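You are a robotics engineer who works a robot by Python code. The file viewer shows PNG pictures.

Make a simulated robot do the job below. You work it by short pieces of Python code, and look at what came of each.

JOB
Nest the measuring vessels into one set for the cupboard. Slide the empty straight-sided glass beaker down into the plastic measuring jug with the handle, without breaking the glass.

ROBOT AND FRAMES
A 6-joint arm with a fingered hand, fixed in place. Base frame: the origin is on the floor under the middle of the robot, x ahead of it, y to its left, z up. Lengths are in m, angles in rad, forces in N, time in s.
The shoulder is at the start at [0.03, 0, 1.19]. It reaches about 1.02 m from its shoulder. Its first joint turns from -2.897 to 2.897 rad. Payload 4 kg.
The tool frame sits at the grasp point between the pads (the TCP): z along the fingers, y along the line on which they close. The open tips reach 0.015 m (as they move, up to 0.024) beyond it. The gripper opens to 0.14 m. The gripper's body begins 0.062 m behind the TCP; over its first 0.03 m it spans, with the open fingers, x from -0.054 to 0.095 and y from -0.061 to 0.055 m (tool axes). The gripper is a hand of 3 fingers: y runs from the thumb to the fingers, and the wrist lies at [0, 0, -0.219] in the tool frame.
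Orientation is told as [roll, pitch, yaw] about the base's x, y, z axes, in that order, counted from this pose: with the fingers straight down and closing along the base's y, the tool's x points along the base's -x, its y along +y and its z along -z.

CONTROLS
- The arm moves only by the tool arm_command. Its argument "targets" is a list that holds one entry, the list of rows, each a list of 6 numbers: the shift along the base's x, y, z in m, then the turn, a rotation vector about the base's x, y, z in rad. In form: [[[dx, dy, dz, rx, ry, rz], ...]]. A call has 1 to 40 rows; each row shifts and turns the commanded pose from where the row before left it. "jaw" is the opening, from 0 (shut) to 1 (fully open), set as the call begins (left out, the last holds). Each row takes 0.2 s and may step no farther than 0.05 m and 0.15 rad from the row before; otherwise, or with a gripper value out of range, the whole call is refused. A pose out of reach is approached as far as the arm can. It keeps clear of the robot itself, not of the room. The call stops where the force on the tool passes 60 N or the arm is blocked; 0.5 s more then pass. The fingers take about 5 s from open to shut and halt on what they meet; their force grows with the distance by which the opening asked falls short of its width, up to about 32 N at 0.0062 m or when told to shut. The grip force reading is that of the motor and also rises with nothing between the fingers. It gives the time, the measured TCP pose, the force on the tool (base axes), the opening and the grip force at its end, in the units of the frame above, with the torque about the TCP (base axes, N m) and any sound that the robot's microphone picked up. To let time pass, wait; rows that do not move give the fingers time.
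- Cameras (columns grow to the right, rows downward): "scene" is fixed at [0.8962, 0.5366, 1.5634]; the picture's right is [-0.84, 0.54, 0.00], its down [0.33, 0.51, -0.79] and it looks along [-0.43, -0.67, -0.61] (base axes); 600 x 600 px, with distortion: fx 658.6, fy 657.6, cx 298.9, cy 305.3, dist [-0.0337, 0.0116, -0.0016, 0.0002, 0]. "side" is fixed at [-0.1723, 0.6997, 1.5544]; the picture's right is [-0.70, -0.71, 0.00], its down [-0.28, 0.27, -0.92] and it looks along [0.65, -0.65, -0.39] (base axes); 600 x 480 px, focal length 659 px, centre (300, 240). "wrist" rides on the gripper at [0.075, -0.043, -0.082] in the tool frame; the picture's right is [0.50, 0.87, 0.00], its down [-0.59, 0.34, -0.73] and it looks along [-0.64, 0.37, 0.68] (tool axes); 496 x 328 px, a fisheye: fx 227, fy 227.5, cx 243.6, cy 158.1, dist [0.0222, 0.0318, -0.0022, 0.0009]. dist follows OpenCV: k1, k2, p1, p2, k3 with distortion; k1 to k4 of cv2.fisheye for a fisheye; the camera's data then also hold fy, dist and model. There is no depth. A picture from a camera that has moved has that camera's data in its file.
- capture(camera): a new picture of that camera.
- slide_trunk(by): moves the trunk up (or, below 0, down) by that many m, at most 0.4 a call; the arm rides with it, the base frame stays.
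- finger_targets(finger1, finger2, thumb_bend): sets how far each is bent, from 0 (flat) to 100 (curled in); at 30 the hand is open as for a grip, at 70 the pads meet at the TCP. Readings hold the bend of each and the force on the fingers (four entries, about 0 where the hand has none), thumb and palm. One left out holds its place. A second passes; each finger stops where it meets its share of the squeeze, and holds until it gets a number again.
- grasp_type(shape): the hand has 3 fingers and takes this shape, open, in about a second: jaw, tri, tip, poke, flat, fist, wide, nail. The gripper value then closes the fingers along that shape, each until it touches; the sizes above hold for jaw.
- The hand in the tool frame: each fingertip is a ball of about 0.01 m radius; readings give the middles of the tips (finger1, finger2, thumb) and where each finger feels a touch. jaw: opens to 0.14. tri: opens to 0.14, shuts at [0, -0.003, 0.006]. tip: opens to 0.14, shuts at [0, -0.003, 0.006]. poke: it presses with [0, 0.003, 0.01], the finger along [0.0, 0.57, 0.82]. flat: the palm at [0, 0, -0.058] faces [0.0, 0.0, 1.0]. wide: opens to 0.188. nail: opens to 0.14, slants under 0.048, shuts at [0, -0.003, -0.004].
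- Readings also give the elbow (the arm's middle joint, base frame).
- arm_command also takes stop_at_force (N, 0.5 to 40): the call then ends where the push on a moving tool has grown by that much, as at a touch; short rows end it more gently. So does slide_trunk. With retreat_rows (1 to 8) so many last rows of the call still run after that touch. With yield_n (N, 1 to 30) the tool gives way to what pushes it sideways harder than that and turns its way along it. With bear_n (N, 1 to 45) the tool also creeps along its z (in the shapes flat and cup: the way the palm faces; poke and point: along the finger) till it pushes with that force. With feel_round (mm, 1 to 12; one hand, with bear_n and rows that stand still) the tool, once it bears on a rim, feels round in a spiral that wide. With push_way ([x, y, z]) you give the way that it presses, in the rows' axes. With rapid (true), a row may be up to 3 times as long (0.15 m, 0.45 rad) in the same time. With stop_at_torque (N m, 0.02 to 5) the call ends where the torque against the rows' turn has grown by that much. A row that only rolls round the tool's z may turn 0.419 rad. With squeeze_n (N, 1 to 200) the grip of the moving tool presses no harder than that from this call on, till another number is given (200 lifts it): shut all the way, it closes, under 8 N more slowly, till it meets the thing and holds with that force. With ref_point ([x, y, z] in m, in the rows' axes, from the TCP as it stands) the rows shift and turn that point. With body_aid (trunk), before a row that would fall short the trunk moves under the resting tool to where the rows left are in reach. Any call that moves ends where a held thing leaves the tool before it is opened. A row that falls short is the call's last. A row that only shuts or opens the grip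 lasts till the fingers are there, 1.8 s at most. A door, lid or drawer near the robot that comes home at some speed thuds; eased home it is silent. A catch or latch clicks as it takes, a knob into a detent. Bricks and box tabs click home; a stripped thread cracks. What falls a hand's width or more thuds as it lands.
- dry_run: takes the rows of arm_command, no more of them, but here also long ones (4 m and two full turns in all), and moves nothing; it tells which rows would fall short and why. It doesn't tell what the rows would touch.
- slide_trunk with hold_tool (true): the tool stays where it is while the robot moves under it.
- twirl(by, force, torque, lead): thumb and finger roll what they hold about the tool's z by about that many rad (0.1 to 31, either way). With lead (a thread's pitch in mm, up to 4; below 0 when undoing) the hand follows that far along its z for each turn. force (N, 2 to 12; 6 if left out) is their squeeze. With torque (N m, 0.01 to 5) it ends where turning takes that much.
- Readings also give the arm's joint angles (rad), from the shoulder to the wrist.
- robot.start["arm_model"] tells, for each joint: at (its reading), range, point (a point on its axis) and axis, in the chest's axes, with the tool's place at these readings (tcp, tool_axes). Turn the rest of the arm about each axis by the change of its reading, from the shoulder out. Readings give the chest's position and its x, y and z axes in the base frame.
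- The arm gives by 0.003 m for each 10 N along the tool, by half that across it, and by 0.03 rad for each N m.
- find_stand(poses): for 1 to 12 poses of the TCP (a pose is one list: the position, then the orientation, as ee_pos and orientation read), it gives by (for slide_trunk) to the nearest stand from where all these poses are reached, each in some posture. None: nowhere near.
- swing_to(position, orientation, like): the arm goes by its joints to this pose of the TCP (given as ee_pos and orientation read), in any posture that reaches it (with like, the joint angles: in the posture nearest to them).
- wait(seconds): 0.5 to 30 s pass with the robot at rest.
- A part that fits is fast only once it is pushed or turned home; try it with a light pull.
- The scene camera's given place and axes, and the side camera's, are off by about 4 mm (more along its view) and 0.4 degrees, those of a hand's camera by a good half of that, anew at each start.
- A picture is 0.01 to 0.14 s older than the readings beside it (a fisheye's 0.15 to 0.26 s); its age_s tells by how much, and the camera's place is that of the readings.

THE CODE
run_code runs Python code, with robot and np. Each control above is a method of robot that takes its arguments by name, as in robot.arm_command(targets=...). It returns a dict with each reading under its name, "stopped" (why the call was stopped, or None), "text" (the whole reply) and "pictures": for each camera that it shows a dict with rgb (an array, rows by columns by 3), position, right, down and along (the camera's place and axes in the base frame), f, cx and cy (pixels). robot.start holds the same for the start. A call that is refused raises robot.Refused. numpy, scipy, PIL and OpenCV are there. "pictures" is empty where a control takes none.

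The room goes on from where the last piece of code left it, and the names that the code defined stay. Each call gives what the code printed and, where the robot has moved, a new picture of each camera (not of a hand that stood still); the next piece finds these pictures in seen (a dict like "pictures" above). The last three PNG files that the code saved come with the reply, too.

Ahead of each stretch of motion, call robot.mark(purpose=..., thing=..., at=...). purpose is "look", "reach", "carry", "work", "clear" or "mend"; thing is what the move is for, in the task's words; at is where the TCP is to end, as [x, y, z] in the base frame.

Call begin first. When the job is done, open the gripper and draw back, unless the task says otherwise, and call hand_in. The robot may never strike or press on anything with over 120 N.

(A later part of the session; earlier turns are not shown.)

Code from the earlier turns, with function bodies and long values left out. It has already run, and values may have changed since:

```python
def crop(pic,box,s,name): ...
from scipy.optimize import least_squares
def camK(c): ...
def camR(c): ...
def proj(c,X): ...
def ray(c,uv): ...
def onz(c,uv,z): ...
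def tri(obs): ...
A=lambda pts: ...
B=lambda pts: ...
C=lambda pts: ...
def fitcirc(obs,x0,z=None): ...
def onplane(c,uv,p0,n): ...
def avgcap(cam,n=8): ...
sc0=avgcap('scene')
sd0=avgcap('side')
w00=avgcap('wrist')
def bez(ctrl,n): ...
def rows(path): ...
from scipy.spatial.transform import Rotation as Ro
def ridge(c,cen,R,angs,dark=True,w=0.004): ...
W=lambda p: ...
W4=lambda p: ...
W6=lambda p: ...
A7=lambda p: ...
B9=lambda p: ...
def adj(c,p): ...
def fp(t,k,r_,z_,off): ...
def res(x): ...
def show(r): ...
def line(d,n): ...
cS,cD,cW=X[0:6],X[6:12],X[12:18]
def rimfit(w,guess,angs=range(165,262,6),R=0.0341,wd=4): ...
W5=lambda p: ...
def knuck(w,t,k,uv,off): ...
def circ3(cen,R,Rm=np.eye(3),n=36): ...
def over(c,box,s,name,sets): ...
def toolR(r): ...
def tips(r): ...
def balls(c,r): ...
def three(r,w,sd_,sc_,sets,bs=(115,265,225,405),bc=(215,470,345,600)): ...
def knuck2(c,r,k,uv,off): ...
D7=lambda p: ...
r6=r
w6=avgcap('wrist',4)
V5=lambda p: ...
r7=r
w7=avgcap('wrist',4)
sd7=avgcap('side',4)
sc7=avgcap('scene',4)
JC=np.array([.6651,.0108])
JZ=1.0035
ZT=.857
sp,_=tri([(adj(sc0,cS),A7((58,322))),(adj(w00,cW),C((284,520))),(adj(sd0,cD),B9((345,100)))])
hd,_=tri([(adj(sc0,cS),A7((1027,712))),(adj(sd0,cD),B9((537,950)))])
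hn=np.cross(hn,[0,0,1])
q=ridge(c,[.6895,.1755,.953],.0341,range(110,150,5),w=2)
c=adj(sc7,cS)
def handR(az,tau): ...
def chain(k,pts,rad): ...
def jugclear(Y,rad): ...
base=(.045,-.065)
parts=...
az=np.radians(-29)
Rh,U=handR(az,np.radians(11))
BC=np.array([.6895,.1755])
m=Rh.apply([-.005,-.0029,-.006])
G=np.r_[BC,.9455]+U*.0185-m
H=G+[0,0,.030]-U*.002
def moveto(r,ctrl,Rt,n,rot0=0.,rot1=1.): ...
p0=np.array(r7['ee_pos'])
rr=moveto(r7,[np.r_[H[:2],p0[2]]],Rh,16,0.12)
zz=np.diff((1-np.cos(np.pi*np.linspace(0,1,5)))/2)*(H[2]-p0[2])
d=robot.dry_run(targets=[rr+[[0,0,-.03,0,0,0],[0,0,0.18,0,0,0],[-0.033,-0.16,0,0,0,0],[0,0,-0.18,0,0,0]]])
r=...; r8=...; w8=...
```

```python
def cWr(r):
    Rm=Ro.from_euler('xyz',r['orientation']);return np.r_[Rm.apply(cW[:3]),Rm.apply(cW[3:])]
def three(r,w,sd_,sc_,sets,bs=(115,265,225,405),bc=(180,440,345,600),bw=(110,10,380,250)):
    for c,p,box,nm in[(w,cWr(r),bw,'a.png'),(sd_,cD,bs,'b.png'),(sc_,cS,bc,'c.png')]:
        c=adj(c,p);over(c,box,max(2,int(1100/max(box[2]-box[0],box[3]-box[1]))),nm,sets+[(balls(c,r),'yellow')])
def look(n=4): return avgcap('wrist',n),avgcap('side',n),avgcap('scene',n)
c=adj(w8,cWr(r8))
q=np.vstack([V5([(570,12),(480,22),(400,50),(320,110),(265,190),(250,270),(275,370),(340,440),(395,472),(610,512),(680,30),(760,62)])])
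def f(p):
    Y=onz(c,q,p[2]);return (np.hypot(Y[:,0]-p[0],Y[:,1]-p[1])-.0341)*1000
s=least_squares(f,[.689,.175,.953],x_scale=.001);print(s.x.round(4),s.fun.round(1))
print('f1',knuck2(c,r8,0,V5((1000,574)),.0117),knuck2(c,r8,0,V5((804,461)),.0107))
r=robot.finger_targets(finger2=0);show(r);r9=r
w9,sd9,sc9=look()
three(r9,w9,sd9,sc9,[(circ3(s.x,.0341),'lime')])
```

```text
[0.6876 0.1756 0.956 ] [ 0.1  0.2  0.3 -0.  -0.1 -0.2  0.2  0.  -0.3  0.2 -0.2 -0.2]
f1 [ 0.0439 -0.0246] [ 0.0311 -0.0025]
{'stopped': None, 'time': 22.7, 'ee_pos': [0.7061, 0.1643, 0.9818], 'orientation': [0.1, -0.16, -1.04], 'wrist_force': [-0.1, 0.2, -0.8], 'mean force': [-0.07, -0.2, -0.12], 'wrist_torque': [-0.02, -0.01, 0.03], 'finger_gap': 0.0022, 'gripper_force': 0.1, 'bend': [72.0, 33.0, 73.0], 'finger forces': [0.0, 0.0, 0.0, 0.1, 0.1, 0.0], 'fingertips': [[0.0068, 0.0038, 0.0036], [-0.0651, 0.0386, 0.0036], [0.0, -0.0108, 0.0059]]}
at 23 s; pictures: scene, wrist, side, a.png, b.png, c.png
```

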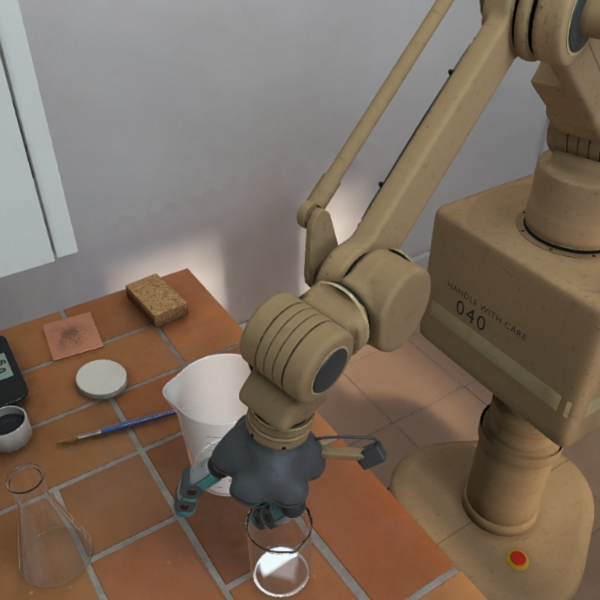

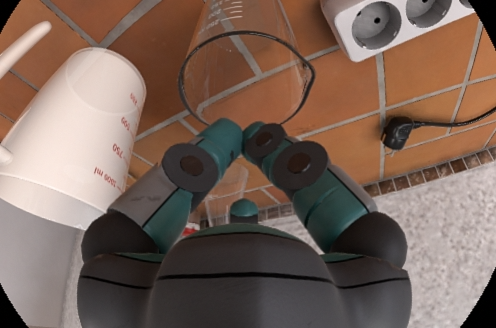

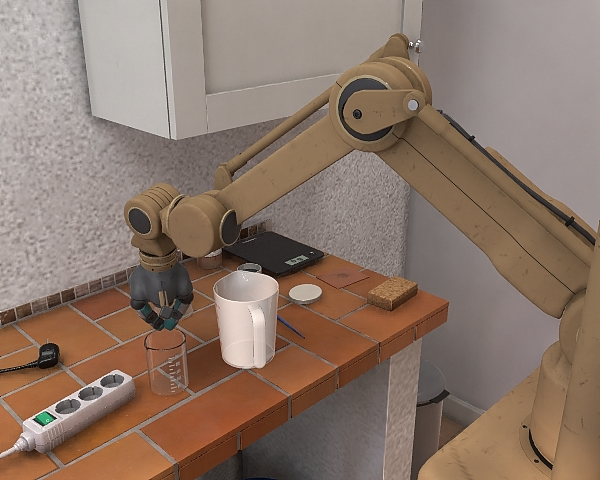

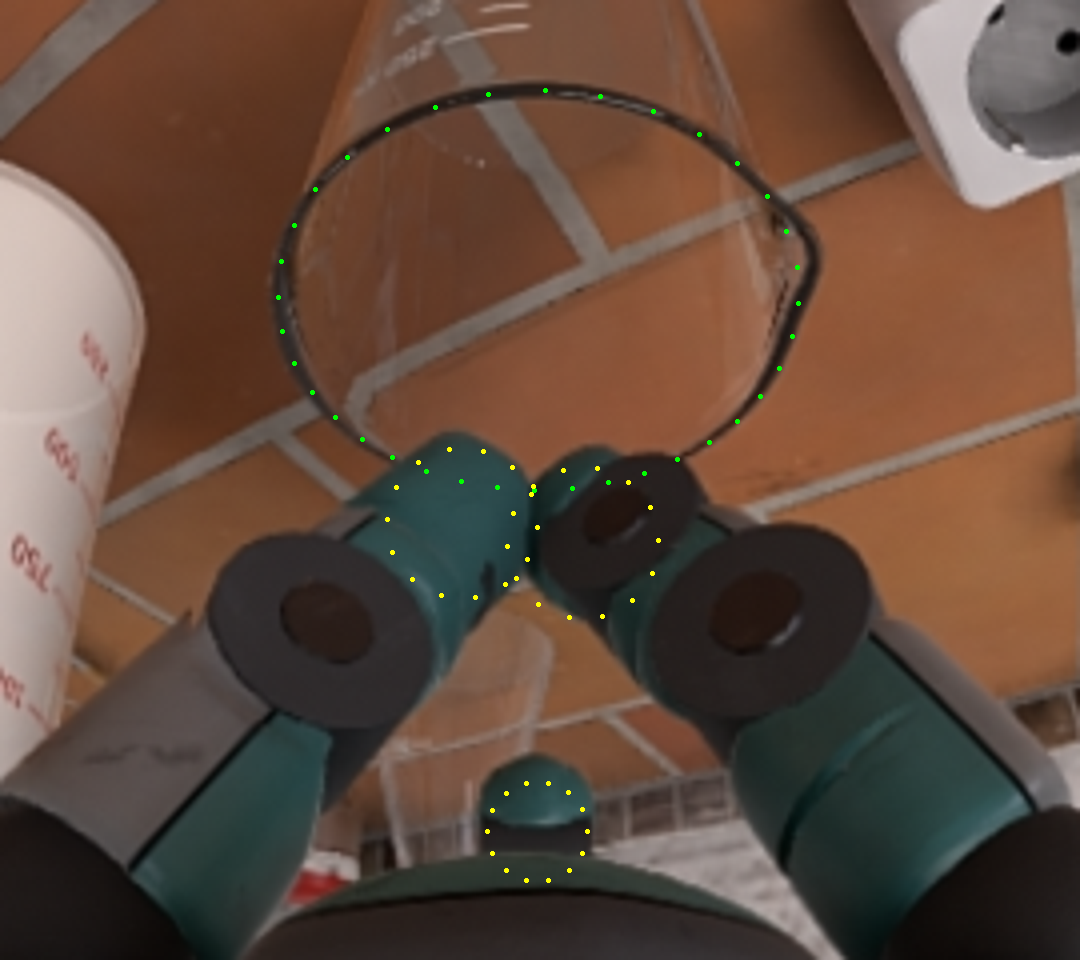

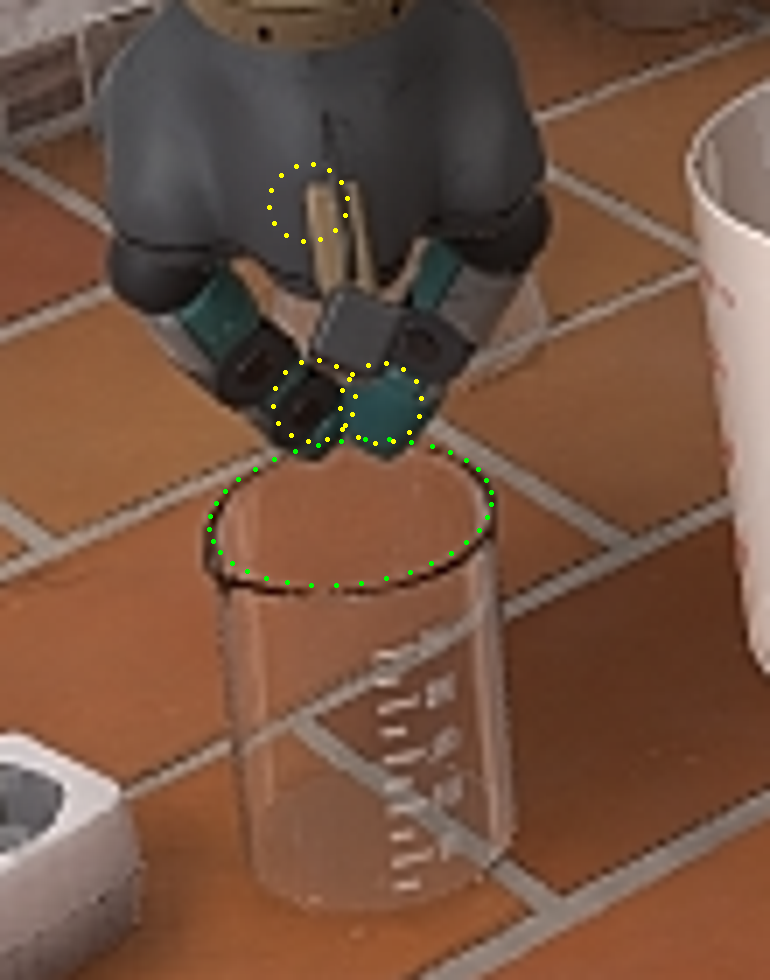

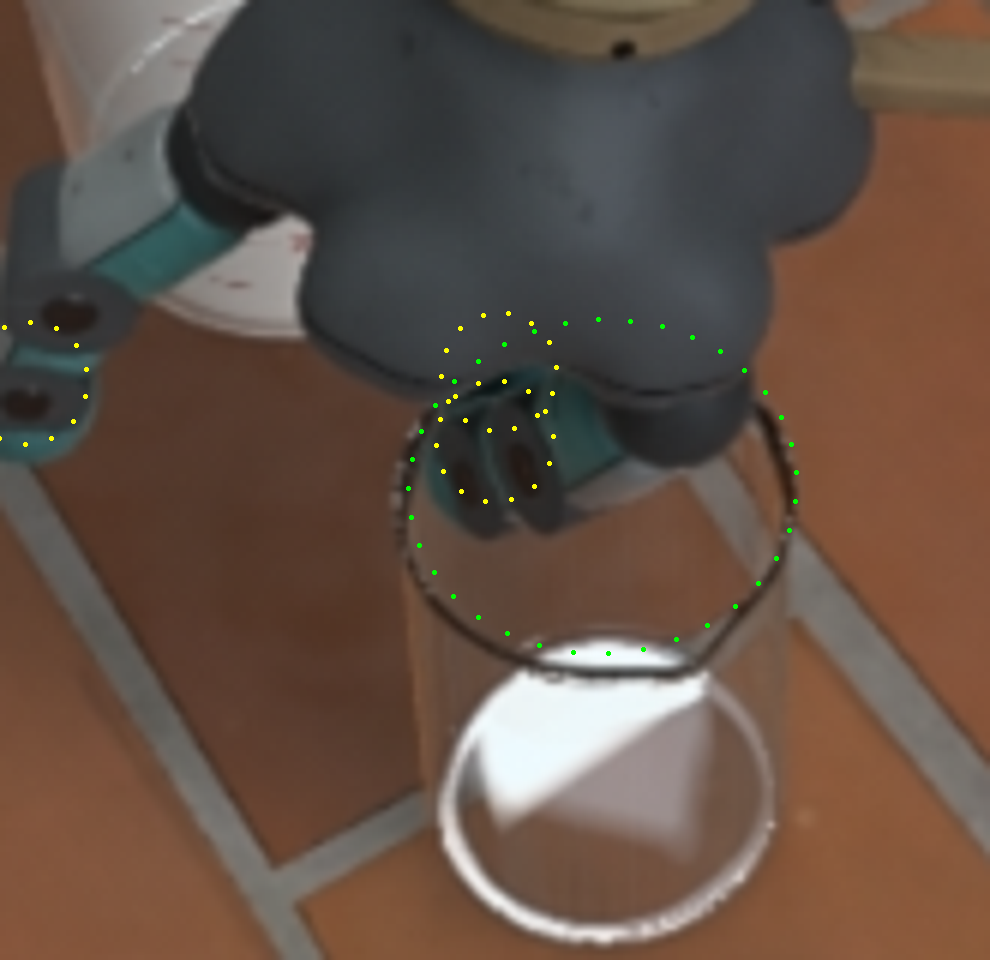

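```python
BC=np.array([.6885,.1756])
r=robot.finger_targets(finger2=30);show(r)
tp=tips(r);m=(tp[0]+tp[2])/2-np.array(r['ee_pos'])
G=np.r_[BC,.9468]+U*.019-m;print('G',G)
p0=np.array(r['ee_pos'])
robot.mark(purpose="reach",thing="glass beaker",at=[float(v) for v in G])
r=robot.arm_command(targets=[rows(bez([p0,np.r_[p0[:2],G[2]+.004],G],9))],stop_at_force=4);show(r);r10=r
w10,sd10,sc10=look()
three(r10,w10,sd10,sc10,[(circ3([*BC,.954],.0341),'lime')],bc=(160,460,345,600))
```

```text
{'stopped': None, 'time': 24.0, 'ee_pos': [0.7061, 0.1643, 0.9818], 'orientation': [0.1, -0.16, -1.04], 'wrist_force': [-0.3, -0.4, 0.0], 'mean force': [0.16, 0.18, -0.06], 'wrist_torque': [0.0, 0.02, 0.0], 'finger_gap': 0.0035, 'gripper_force': 0.0, 'bend': [71.0, 31.0, 73.0], 'finger forces': [0.0, 0.0, 0.1, 0.0, 0.0, 0.1], 'fingertips': [[0.0075, 0.0048, 0.005], [-0.0671, 0.0389, 0.007], [0.0, -0.0108, 0.0059]]}
G [0.70863541 0.16521777 0.95304663]
{'stopped': None, 'time': 26.1, 'ee_pos': [0.71, 0.1652, 0.9532], 'orientation': [0.1, -0.16, -1.04], 'wrist_force': [-0.2, 0.3, -0.8], 'wrist_torque': [-0.01, 0.01, 0.01], 'finger_gap': 0.0027, 'gripper_force': 0.0, 'bend': [71.0, 28.0, 73.0], 'finger forces': [0.0, 0.0, 0.1, 0.1, 0.1, 0.0], 'fingertips': [[0.0079, 0.0037, 0.0056], [-0.0703, 0.0408, 0.0049], [-0.0007, -0.0121, 0.0052]]}
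at 26 s; pictures: scene, wrist, side, a.png, b.png, c.png
```

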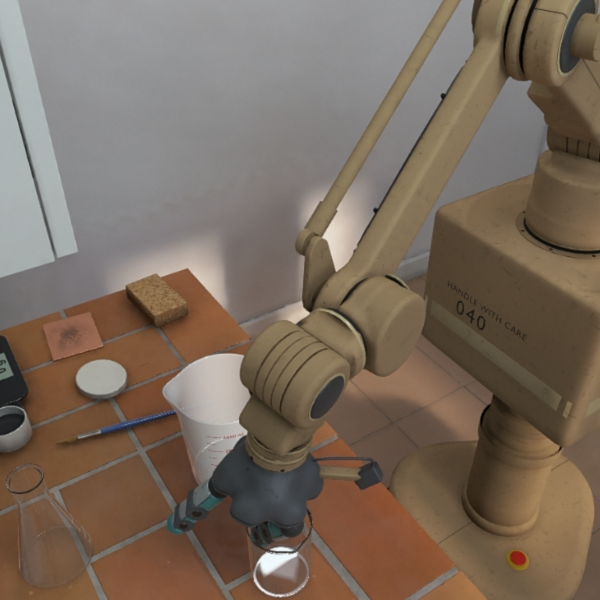

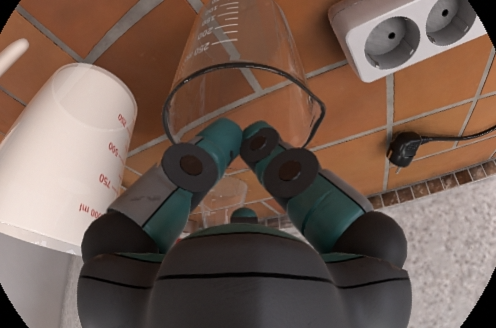

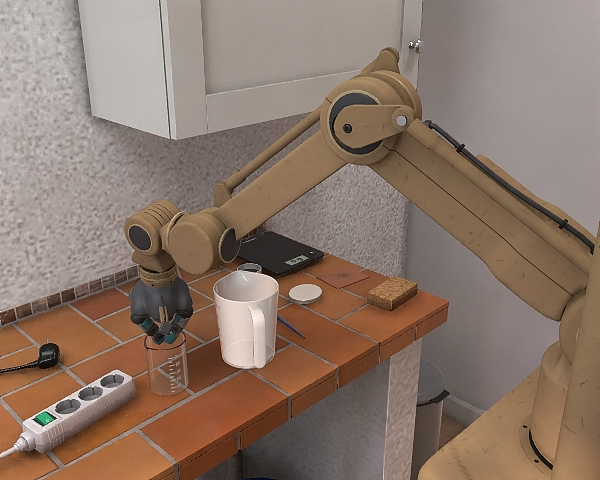

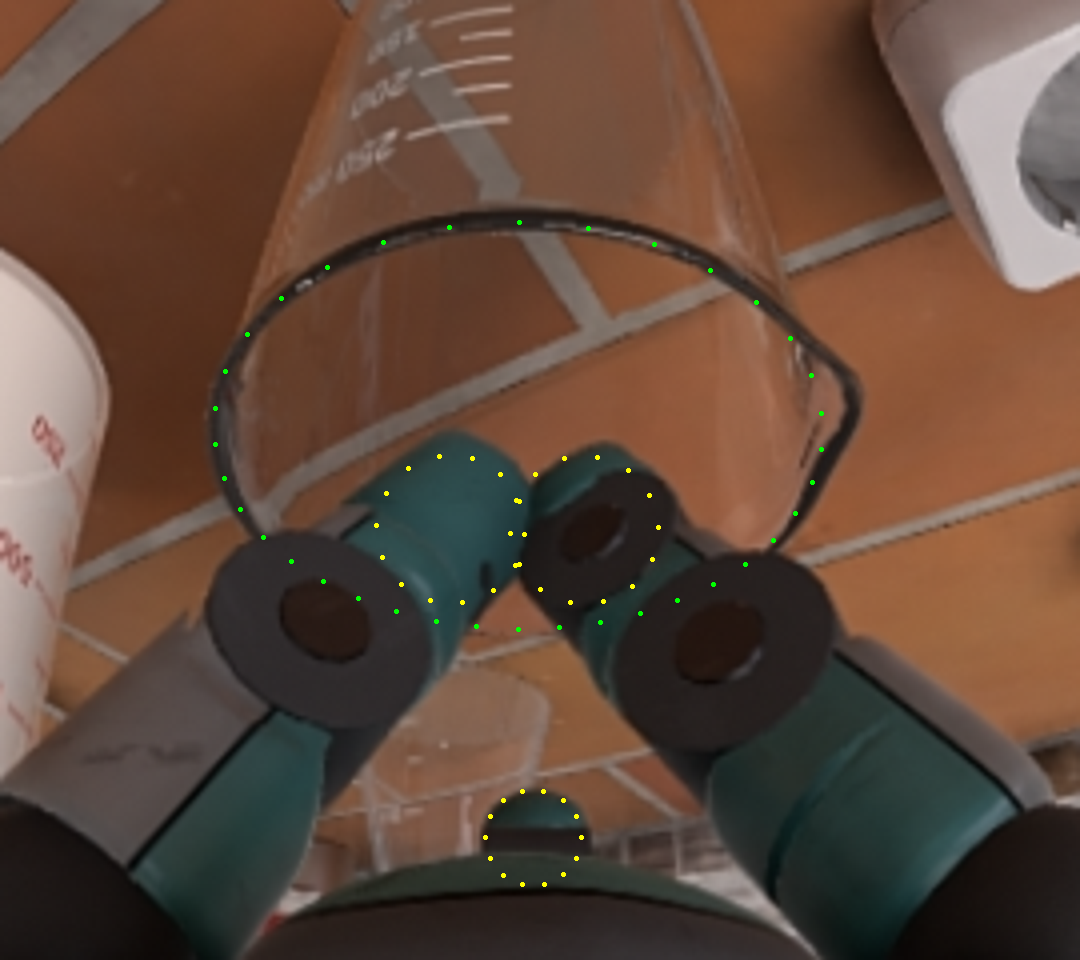

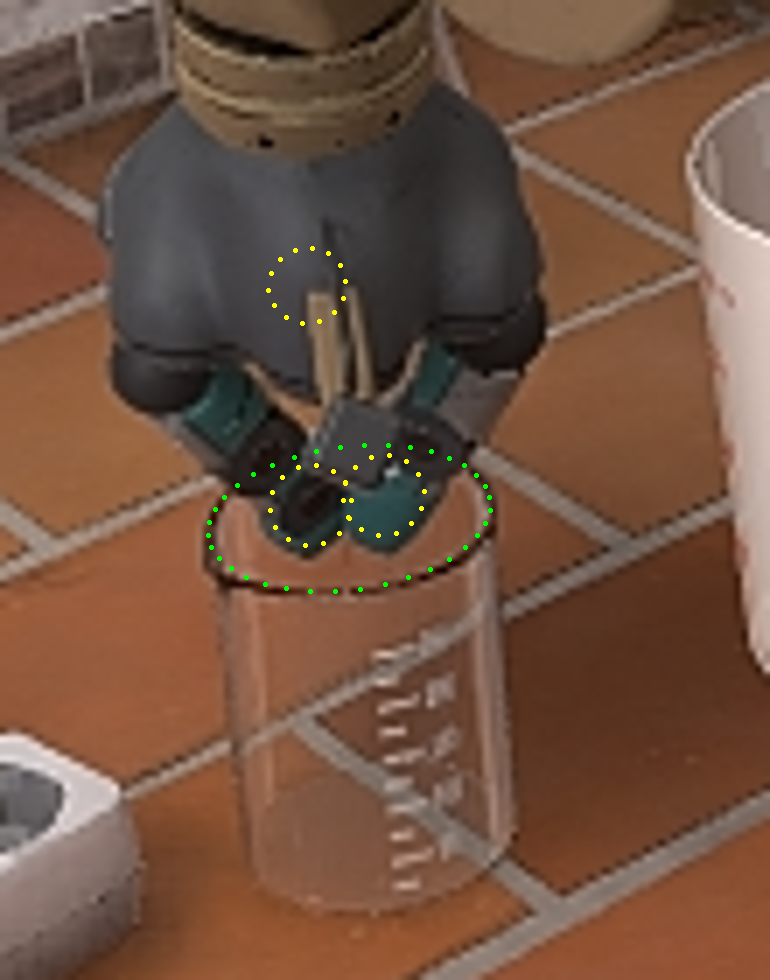

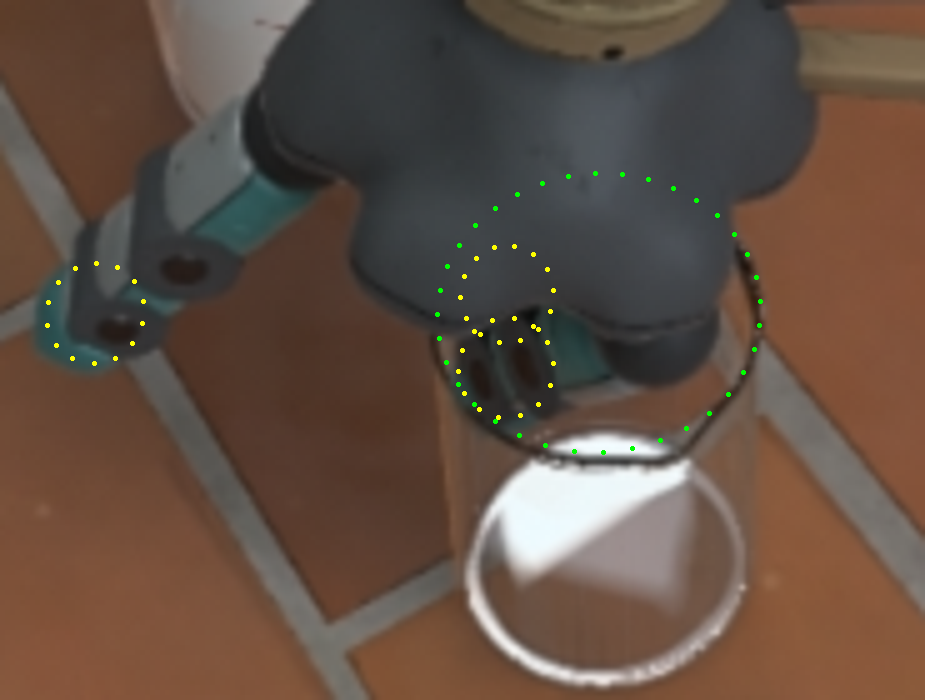

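```python
r=robot.finger_targets(finger2=70);show(r)
for i in range(5):
    if r['finger forces'][1]>3: break
    r=robot.wait(seconds=0.7);show(r)
r11=r
w11,sd11,sc11=look()
three(r11,w11,sd11,sc11,[(circ3([*BC,.954],.0341),'lime')],bc=(190,460,345,600))
```

```text
{'stopped': None, 'time': 27.4, 'ee_pos': [0.7099, 0.1651, 0.9532], 'orientation': [0.102, -0.16, -1.04], 'wrist_force': [-0.3, 0.3, 0.5], 'mean force': [-0.41, -0.05, 0.09], 'wrist_torque': [0.01, -0.01, 0.01], 'finger_gap': 0.0027, 'gripper_force': 0.1, 'bend': [71.0, 37.0, 73.0], 'finger forces': [0.1, 0.0, 0.0, 0.0, 0.1, 0.1], 'fingertips': [[0.0079, 0.0037, 0.0056], [-0.054, 0.0312, 0.012], [-0.0007, -0.0121, 0.0052]]}
{'stopped': None, 'time': 28.1, 'ee_pos': [0.7099, 0.1651, 0.9532], 'orientation': [0.102, -0.16, -1.04], 'wrist_force': [0.5, -0.5, 0.3], 'mean force': [-0.2, 0.14, 0.43], 'wrist_torque': [0.01, 0.01, 0.0], 'finger_gap': 0.0027, 'gripper_force': 0.1, 'bend': [71.0, 46.0, 73.0], 'finger forces': [0.1, 0.0, 0.0, 0.0, 0.0, 0.0], 'fingertips': [[0.0079, 0.0037, 0.0056], [-0.0365, 0.0211, 0.0139], [-0.0007, -0.0121, 0.0052]]}
{'stopped': None, 'time': 28.8, 'ee_pos': [0.7099, 0.1651, 0.9532], 'orientation': [0.102, -0.16, -1.04], 'wrist_force': [-0.2, -0.8, 1.4], 'mean force': [-0.3, 0.03, 0.02], 'wrist_torque': [0.02, -0.01, -0.01], 'finger_gap': 0.0029, 'gripper_force': 0.2, 'bend': [71.0, 54.0, 73.0], 'finger forces': [0.1, 0.0, 0.0, 0.0, 0.0, 0.1], 'fingertips': [[0.0083, 0.0046, 0.0058], [-0.024, 0.014, 0.0114], [-0.0007, -0.0121, 0.0052]]}
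{'stopped': None, 'time': 29.5, 'ee_pos': [0.71, 0.165, 0.9531], 'orientation': [0.102, -0.16, -1.04], 'wrist_force': [0.6, -0.4, -0.6], 'mean force': [-0.35, 0.12, 0.17], 'wrist_torque': [-0.03, 0.01, 0.0], 'finger_gap': 0.0032, 'gripper_force': 1.5, 'bend': [71.0, 60.0, 74.0], 'finger forces': [0.6, 1.9, 0.1, 0.1, 0.4, 0.0], 'fingertips': [[0.0083, 0.0046, 0.0058], [-0.0161, 0.0083, 0.0091], [0.0, -0.0105, 0.0055]], 'touch': [[0.0092, 0.0177, -0.0018], [-0.0094, 0.004, 0.0078], [-0.01, -0.0216, -0.003]]}
{'stopped': None, 'time': 30.2, 'ee_pos': [0.71, 0.165, 0.9535], 'orientation': [0.102, -0.16, -1.04], 'wrist_force': [-0.2, -1.1, 0.5], 'mean force': [0.02, -0.37, 0.98], 'wrist_torque': [-0.02, -0.02, 0.02], 'finger_gap': 0.0015, 'gripper_force': 3.3, 'bend': [71.0, 60.0, 69.0], 'finger forces': [1.5, 4.2, 0.1, 0.1, 0.9, 0.0], 'fingertips': [[0.0087, 0.0055, 0.0048], [-0.0149, 0.0081, 0.0096], [0.0001, -0.0089, 0.0047]], 'touch': [[0.0099, 0.0169, -0.0011], [-0.0078, 0.0041, 0.0073], [-0.0104, -0.0206, -0.0025]]}
at 30 s; pictures: scene, wrist, side, a.png, b.png, c.png
```

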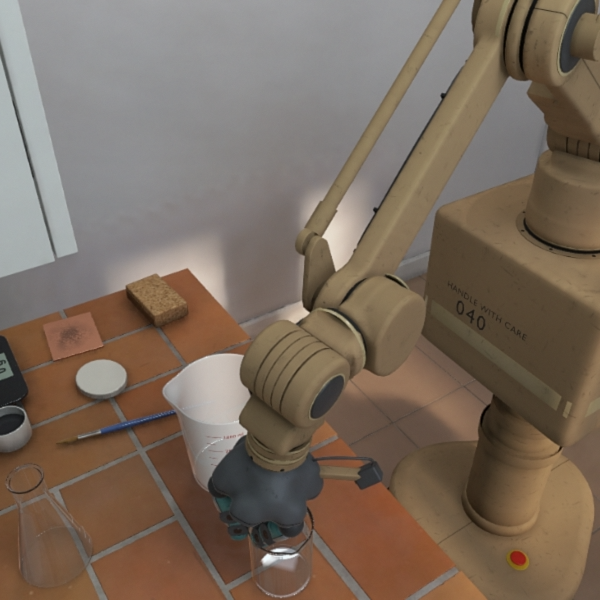

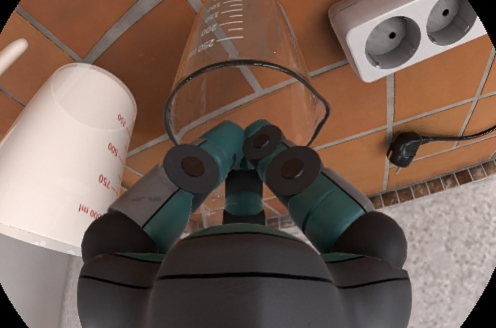

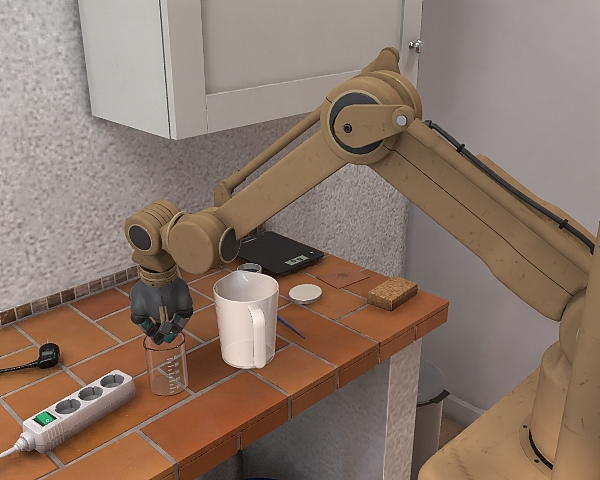

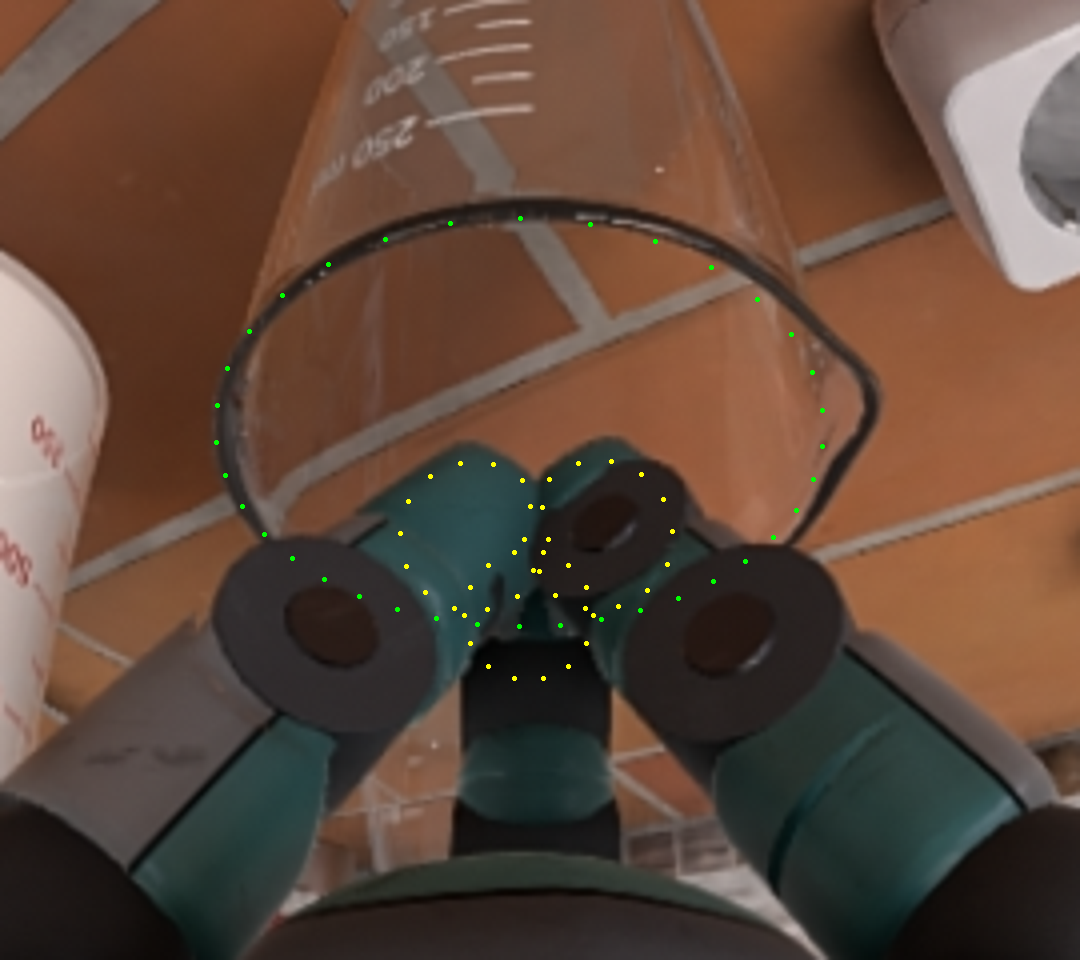

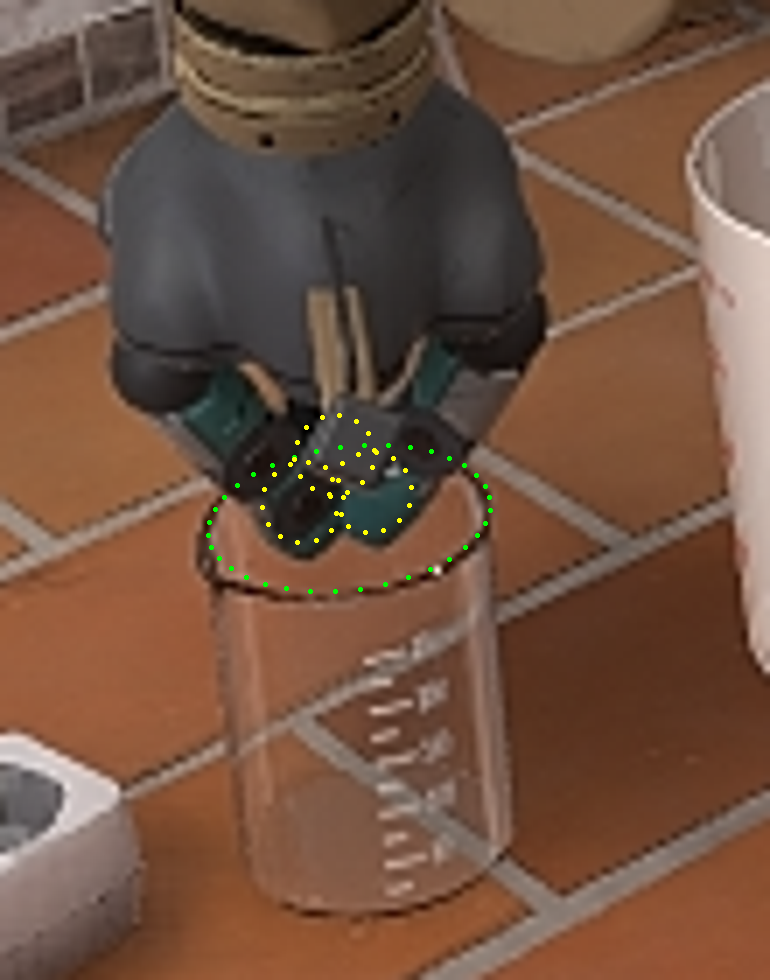

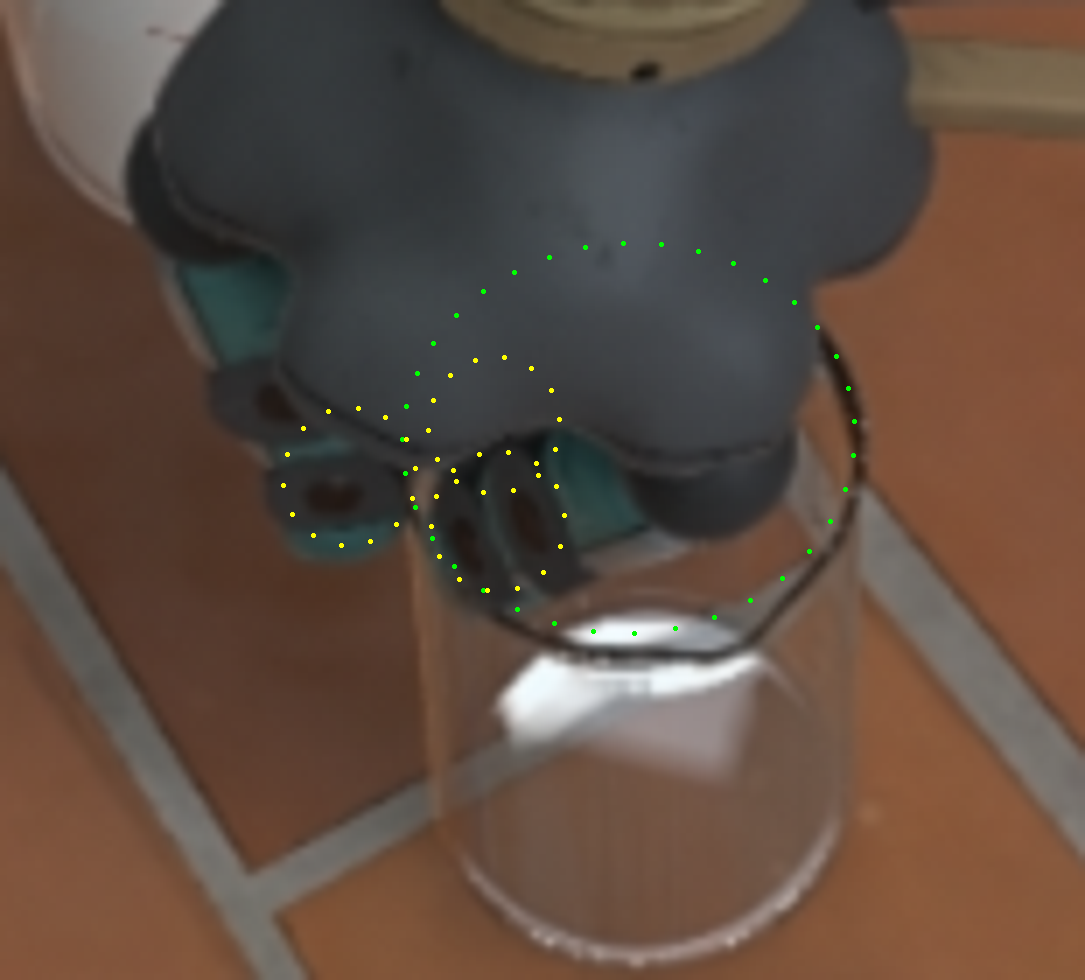

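```python
r=robot.wait(seconds=1.2);show(r)
robot.mark(purpose="carry",thing="glass beaker",at=[0.710,0.165,0.966])
r=robot.arm_command(targets=[line([0,0,0.012],6)+[[0]*6]*3]);show(r);r12=r
w12,sd12,sc12=look()
three(r12,w12,sd12,sc12,[(circ3([*BC,.966],.0341),'lime'),(circ3([*BC,.872],.034),'cyan')],bc=(190,460,345,600))
```

```text
{'stopped': None, 'time': 31.4, 'ee_pos': [0.7099, 0.165, 0.9535], 'orientation': [0.102, -0.16, -1.04], 'wrist_force': [0.9, 0.1, 1.9], 'mean force': [-0.05, -0.56, 1.16], 'wrist_torque': [0.0, 0.0, 0.04], 'finger_gap': 0.0018, 'gripper_force': 3.3, 'bend': [71.0, 60.0, 69.0], 'finger forces': [1.5, 4.1, 0.0, 0.1, 1.0, 0.0], 'fingertips': [[0.0087, 0.0055, 0.0048], [-0.0149, 0.0081, 0.0096], [0.0001, -0.0089, 0.0047]], 'touch': [[0.0102, 0.0171, -0.0005], [-0.0078, 0.0045, 0.0083], [-0.0097, -0.0214, -0.0021]]}
{'stopped': 'stopped in row 7: the held thing left the tool; the commanded pose is now the measured one', 'time': 32.8, 'ee_pos': [0.7106, 0.1652, 0.965], 'orientation': [0.1, -0.162, -1.041], 'wrist_force': [-0.2, 0.0, -0.9], 'wrist_torque': [-0.03, 0.03, -0.03], 'finger_gap': 0.0027, 'gripper_force': 2.2, 'bend': [71.0, 61.0, 77.0], 'finger forces': [0.2, 3.4, 0.1, 0.0, 0.1, 0.1], 'fingertips': [[0.0075, 0.0048, 0.0053], [-0.0141, 0.0086, 0.0078], [0.0003, -0.0099, 0.006]], 'touch': [None, [-0.0071, 0.0036, 0.0079], None], 'stopped in row 7': 'the held thing left the tool; the commanded pose is now the measured one'}
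at 33 s; pictures: scene, wrist, side, a.png, b.png, c.png
```

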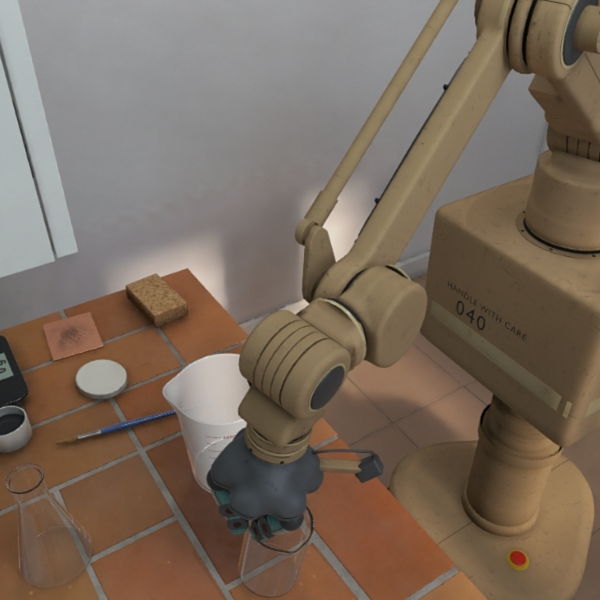

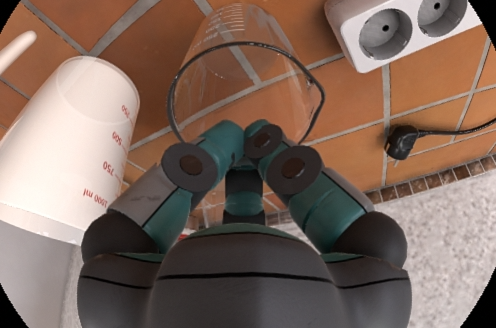

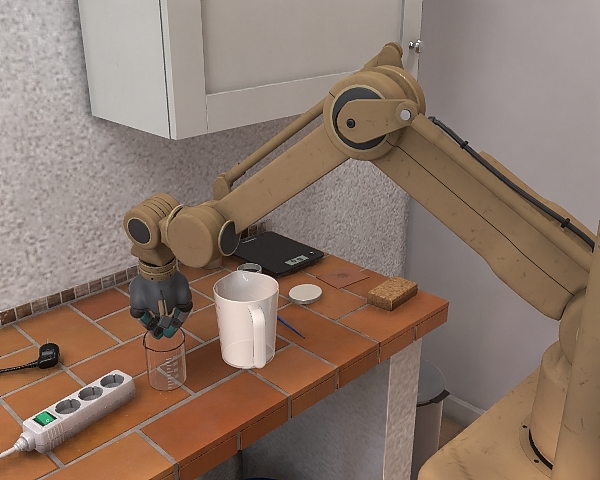

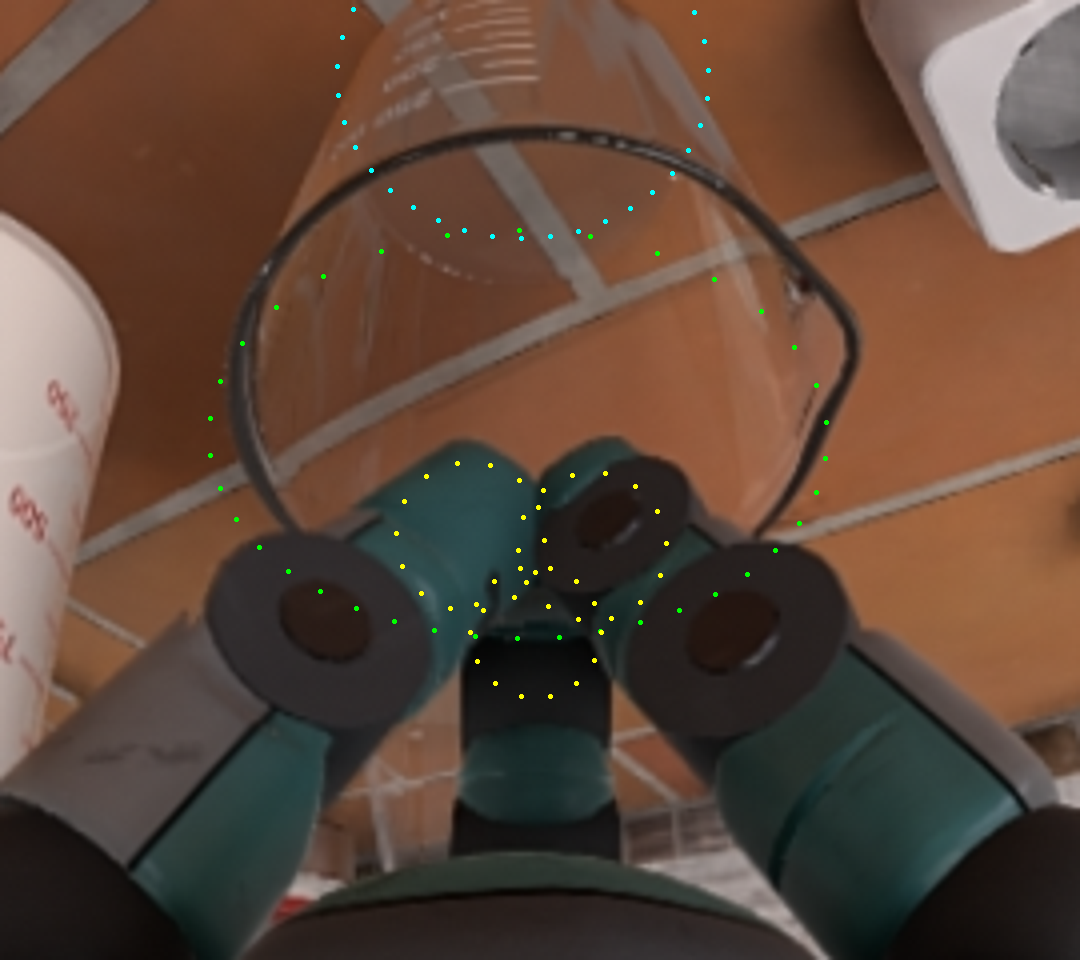

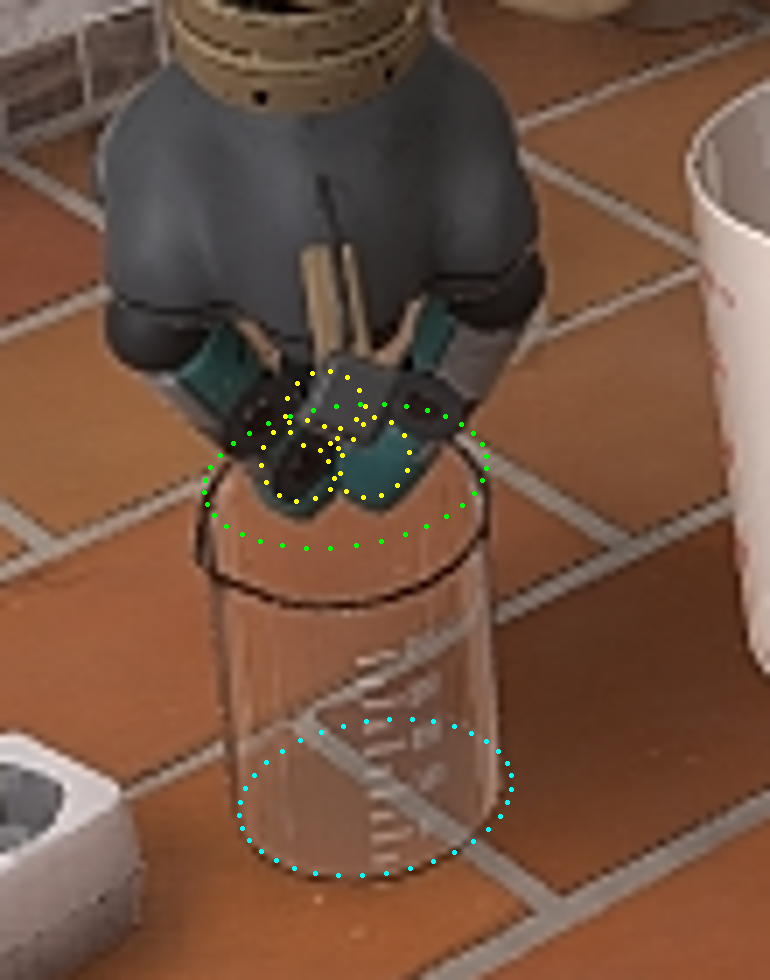

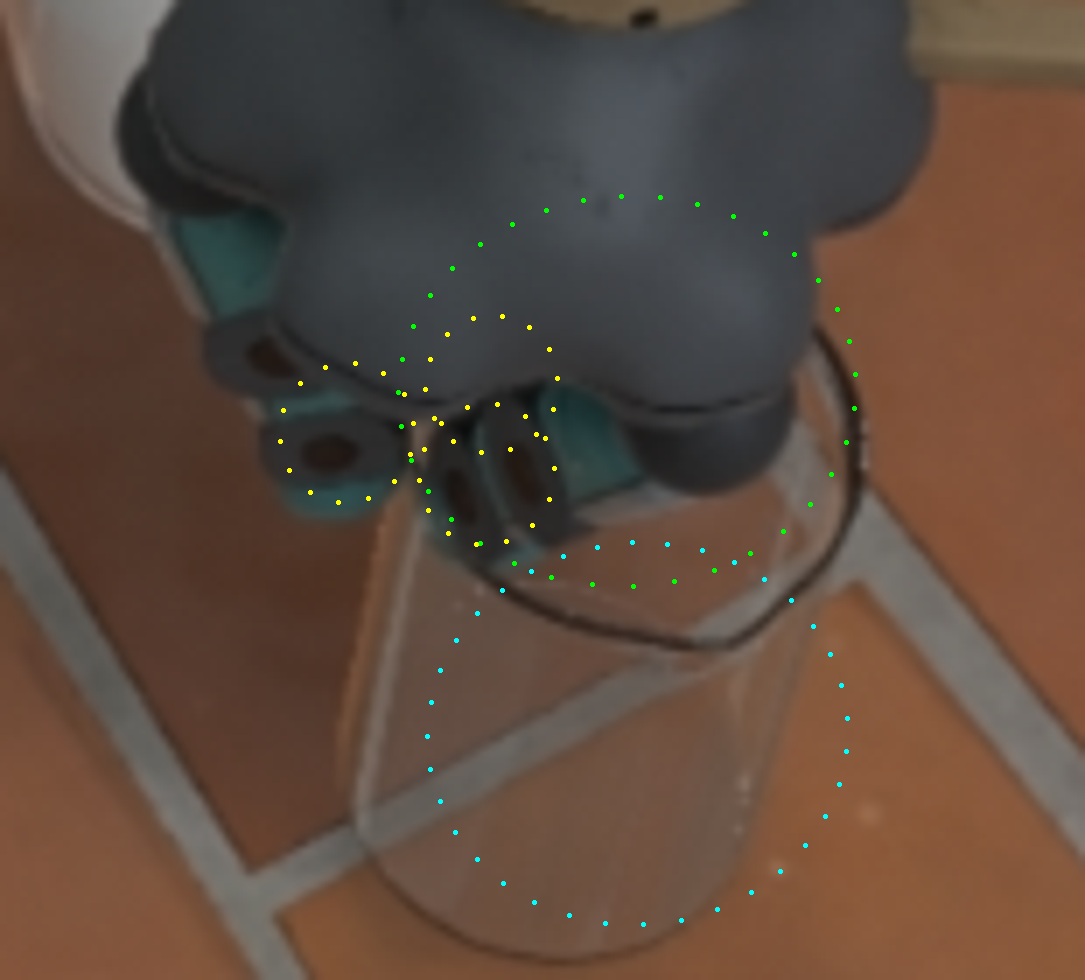

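```python
def fitbeaker(obs_rim,obs_base,x0,R=.0344,Hh=.093,Rb=.034):
    def pose(p):
        Rm=Ro.from_rotvec([p[3],p[4],0]).as_matrix();return p[:3],Rm
    def dist(c,uv,cen,Rm,R):
        q=proj(c,circ3(cen,R,Rm,720));out=[]
        for v in uv:
            i=np.argmin(((q-v)**2).sum(1));t=q[(i+1)%720]-q[i-1];t/=np.linalg.norm(t);e=v-q[i];out.append(e[0]*t[1]-e[1]*t[0])
        return out
    def f(p):
        cen,Rm=pose(p);e=[]
        for c,uv in obs_rim:e+=dist(c,uv,cen,Rm,R)
        for c,uv in obs_base:e+=dist(c,uv,cen-Rm[:,2]*Hh,Rm,Rb)
        return np.array(e)
    s=least_squares(f,x0,x_scale=[.001]*3+[.01]*2,diff_step=None);cen,Rm=pose(s.x)
    ax=Rm[:,2];L=np.cross([0,0,1],U)
    print('top',cen.round(4),'base',(cen-ax*Hh).round(4),'lean along U',np.degrees(np.arcsin(ax@U)).round(1),'lat',np.degrees(np.arcsin(ax@L)).round(1),'lowest',circ3(cen-ax*(Hh+.001),.034,Rm)[:,2].min().round(4),'rms',np.sqrt(np.mean(s.fun**2)).round(2))
    return cen,Rm
Wc=lambda p:np.array(p,float)/4+[110,10]-.5
S7=lambda p:np.array(p,float)/7+[190,460]-.5
cen,Rm=fitbeaker([(adj(w12,cWr(r12)),Wc([(285,520),(245,440),(240,350),(268,268),(340,193),(430,148),(540,133),(640,150),(720,185),(790,500)])),(adj(sd12,cD),D7([(260,598),(330,606),(400,595),(460,560),(487,505)])),(adj(sc12,cS),S7([(822,335),(855,400),(855,490),(520,603)]))],
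 [(adj(sc12,cS),S7([(375,870),(430,925),(500,953),(570,960),(650,943),(710,900)])),(adj(sd12,cD),D7([(250,835),(290,866),(350,877),(430,862),(480,830)]))],[.689,.177,.96,-.1,-.18])
print((tips(r12)-cen)@Rm,np.hypot(*((tips(r12)-cen)@Rm)[:,:2].T))
print(knuck2(adj(sc12,cS),r12,1,S7((268,357)),.0117),knuck2(adj(sc12,cS),r12,1,S7((329,453)),.0107))
cen1,Rm1=fitbeaker([(adj(w11,cWr(r11)),Wc([(260,530),(230,470),(228,380),(265,305),(340,248),(430,216),(540,206),(640,220),(730,256),(805,525)]))],[(adj(sc11,cS),S7([(470,875),(540,935),(640,962),(740,940),(815,870)]))],[.689,.177,.954,0,0])
print((tips(r11)-cen1)@Rm1,np.hypot(*((tips(r11)-cen1)@Rm1)[:,:2].T))
```

```text
top [0.6882 0.1777 0.9576] base [0.7029 0.1694 0.8661] lean along U -10.5 lat 0.1 lowest 0.8589 rms 0.54
[[ 0.02358707 -0.00407806 -0.00263742]
 [ 0.03793012 -0.02068412 -0.00503863]
 [ 0.01465113 -0.01778637 -0.00344437]] [0.02393701 0.04320332 0.02304367]
[ 0.0322 -0.0253] [ 0.0204 -0.0017]
top [0.6877 0.1776 0.9552] base [0.6884 0.1767 0.8623] lean along U -0.7 lat 0.3 lowest 0.8608 rms 0.52
[[ 0.0233878  -0.00267529 -0.0075032 ]
 [ 0.03819112 -0.02182295 -0.00849766]
 [ 0.01543291 -0.01744169 -0.00756025]] [0.02354031 0.04398639 0.02328921]
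at 33 s; pictures: none, as the robot has not moved
```

```python
def arc(a0,a1,n):
    a=np.radians(a0+(a1-a0)*(1-np.cos(np.pi*np.linspace(0,1,n+1)))/2)
    return np.outer(.069*np.cos(a)-.087*np.sin(a),U)+np.outer(.069*np.sin(a)+.087*np.cos(a),[0,0,1])
pa=arc(10.5,0,7)
robot.mark(purpose="mend",thing="glass beaker",at=[float(v) for v in np.array(r12['ee_pos'])+pa[-1]-pa[0]])
r=robot.arm_command(targets=[rows(pa)+[[0]*6]*4],squeeze_n=60,stop_at_force=6);show(r);r13=r
w13,sd13,sc13=look()
three(r13,w13,sd13,sc13,[(circ3([.7035,.169,.954],.0341),'lime'),(circ3([.7035,.169,.861],.034),'cyan')],bc=(190,460,345,600))
```

```text
{'stopped': None, 'time': 35.3, 'ee_pos': [0.7247, 0.1576, 0.9544], 'orientation': [0.102, -0.16, -1.041], 'wrist_force': [0.5, -0.3, 2.0], 'mean force': [0.06, 0.36, 1.03], 'wrist_torque': [-0.01, -0.01, 0.02], 'finger_gap': 0.0023, 'gripper_force': 1.9, 'bend': [70.0, 61.0, 72.0], 'finger forces': [0.3, 3.7, 0.0, 0.0, 0.2, 0.0], 'fingertips': [[0.0087, 0.0047, 0.0056], [-0.0141, 0.0086, 0.0078], [0.0, -0.0097, 0.0055]], 'touch': [None, [-0.0068, 0.0039, 0.0072], None]}
at 35 s; pictures: scene, wrist, side, a.png, b.png, c.png
```

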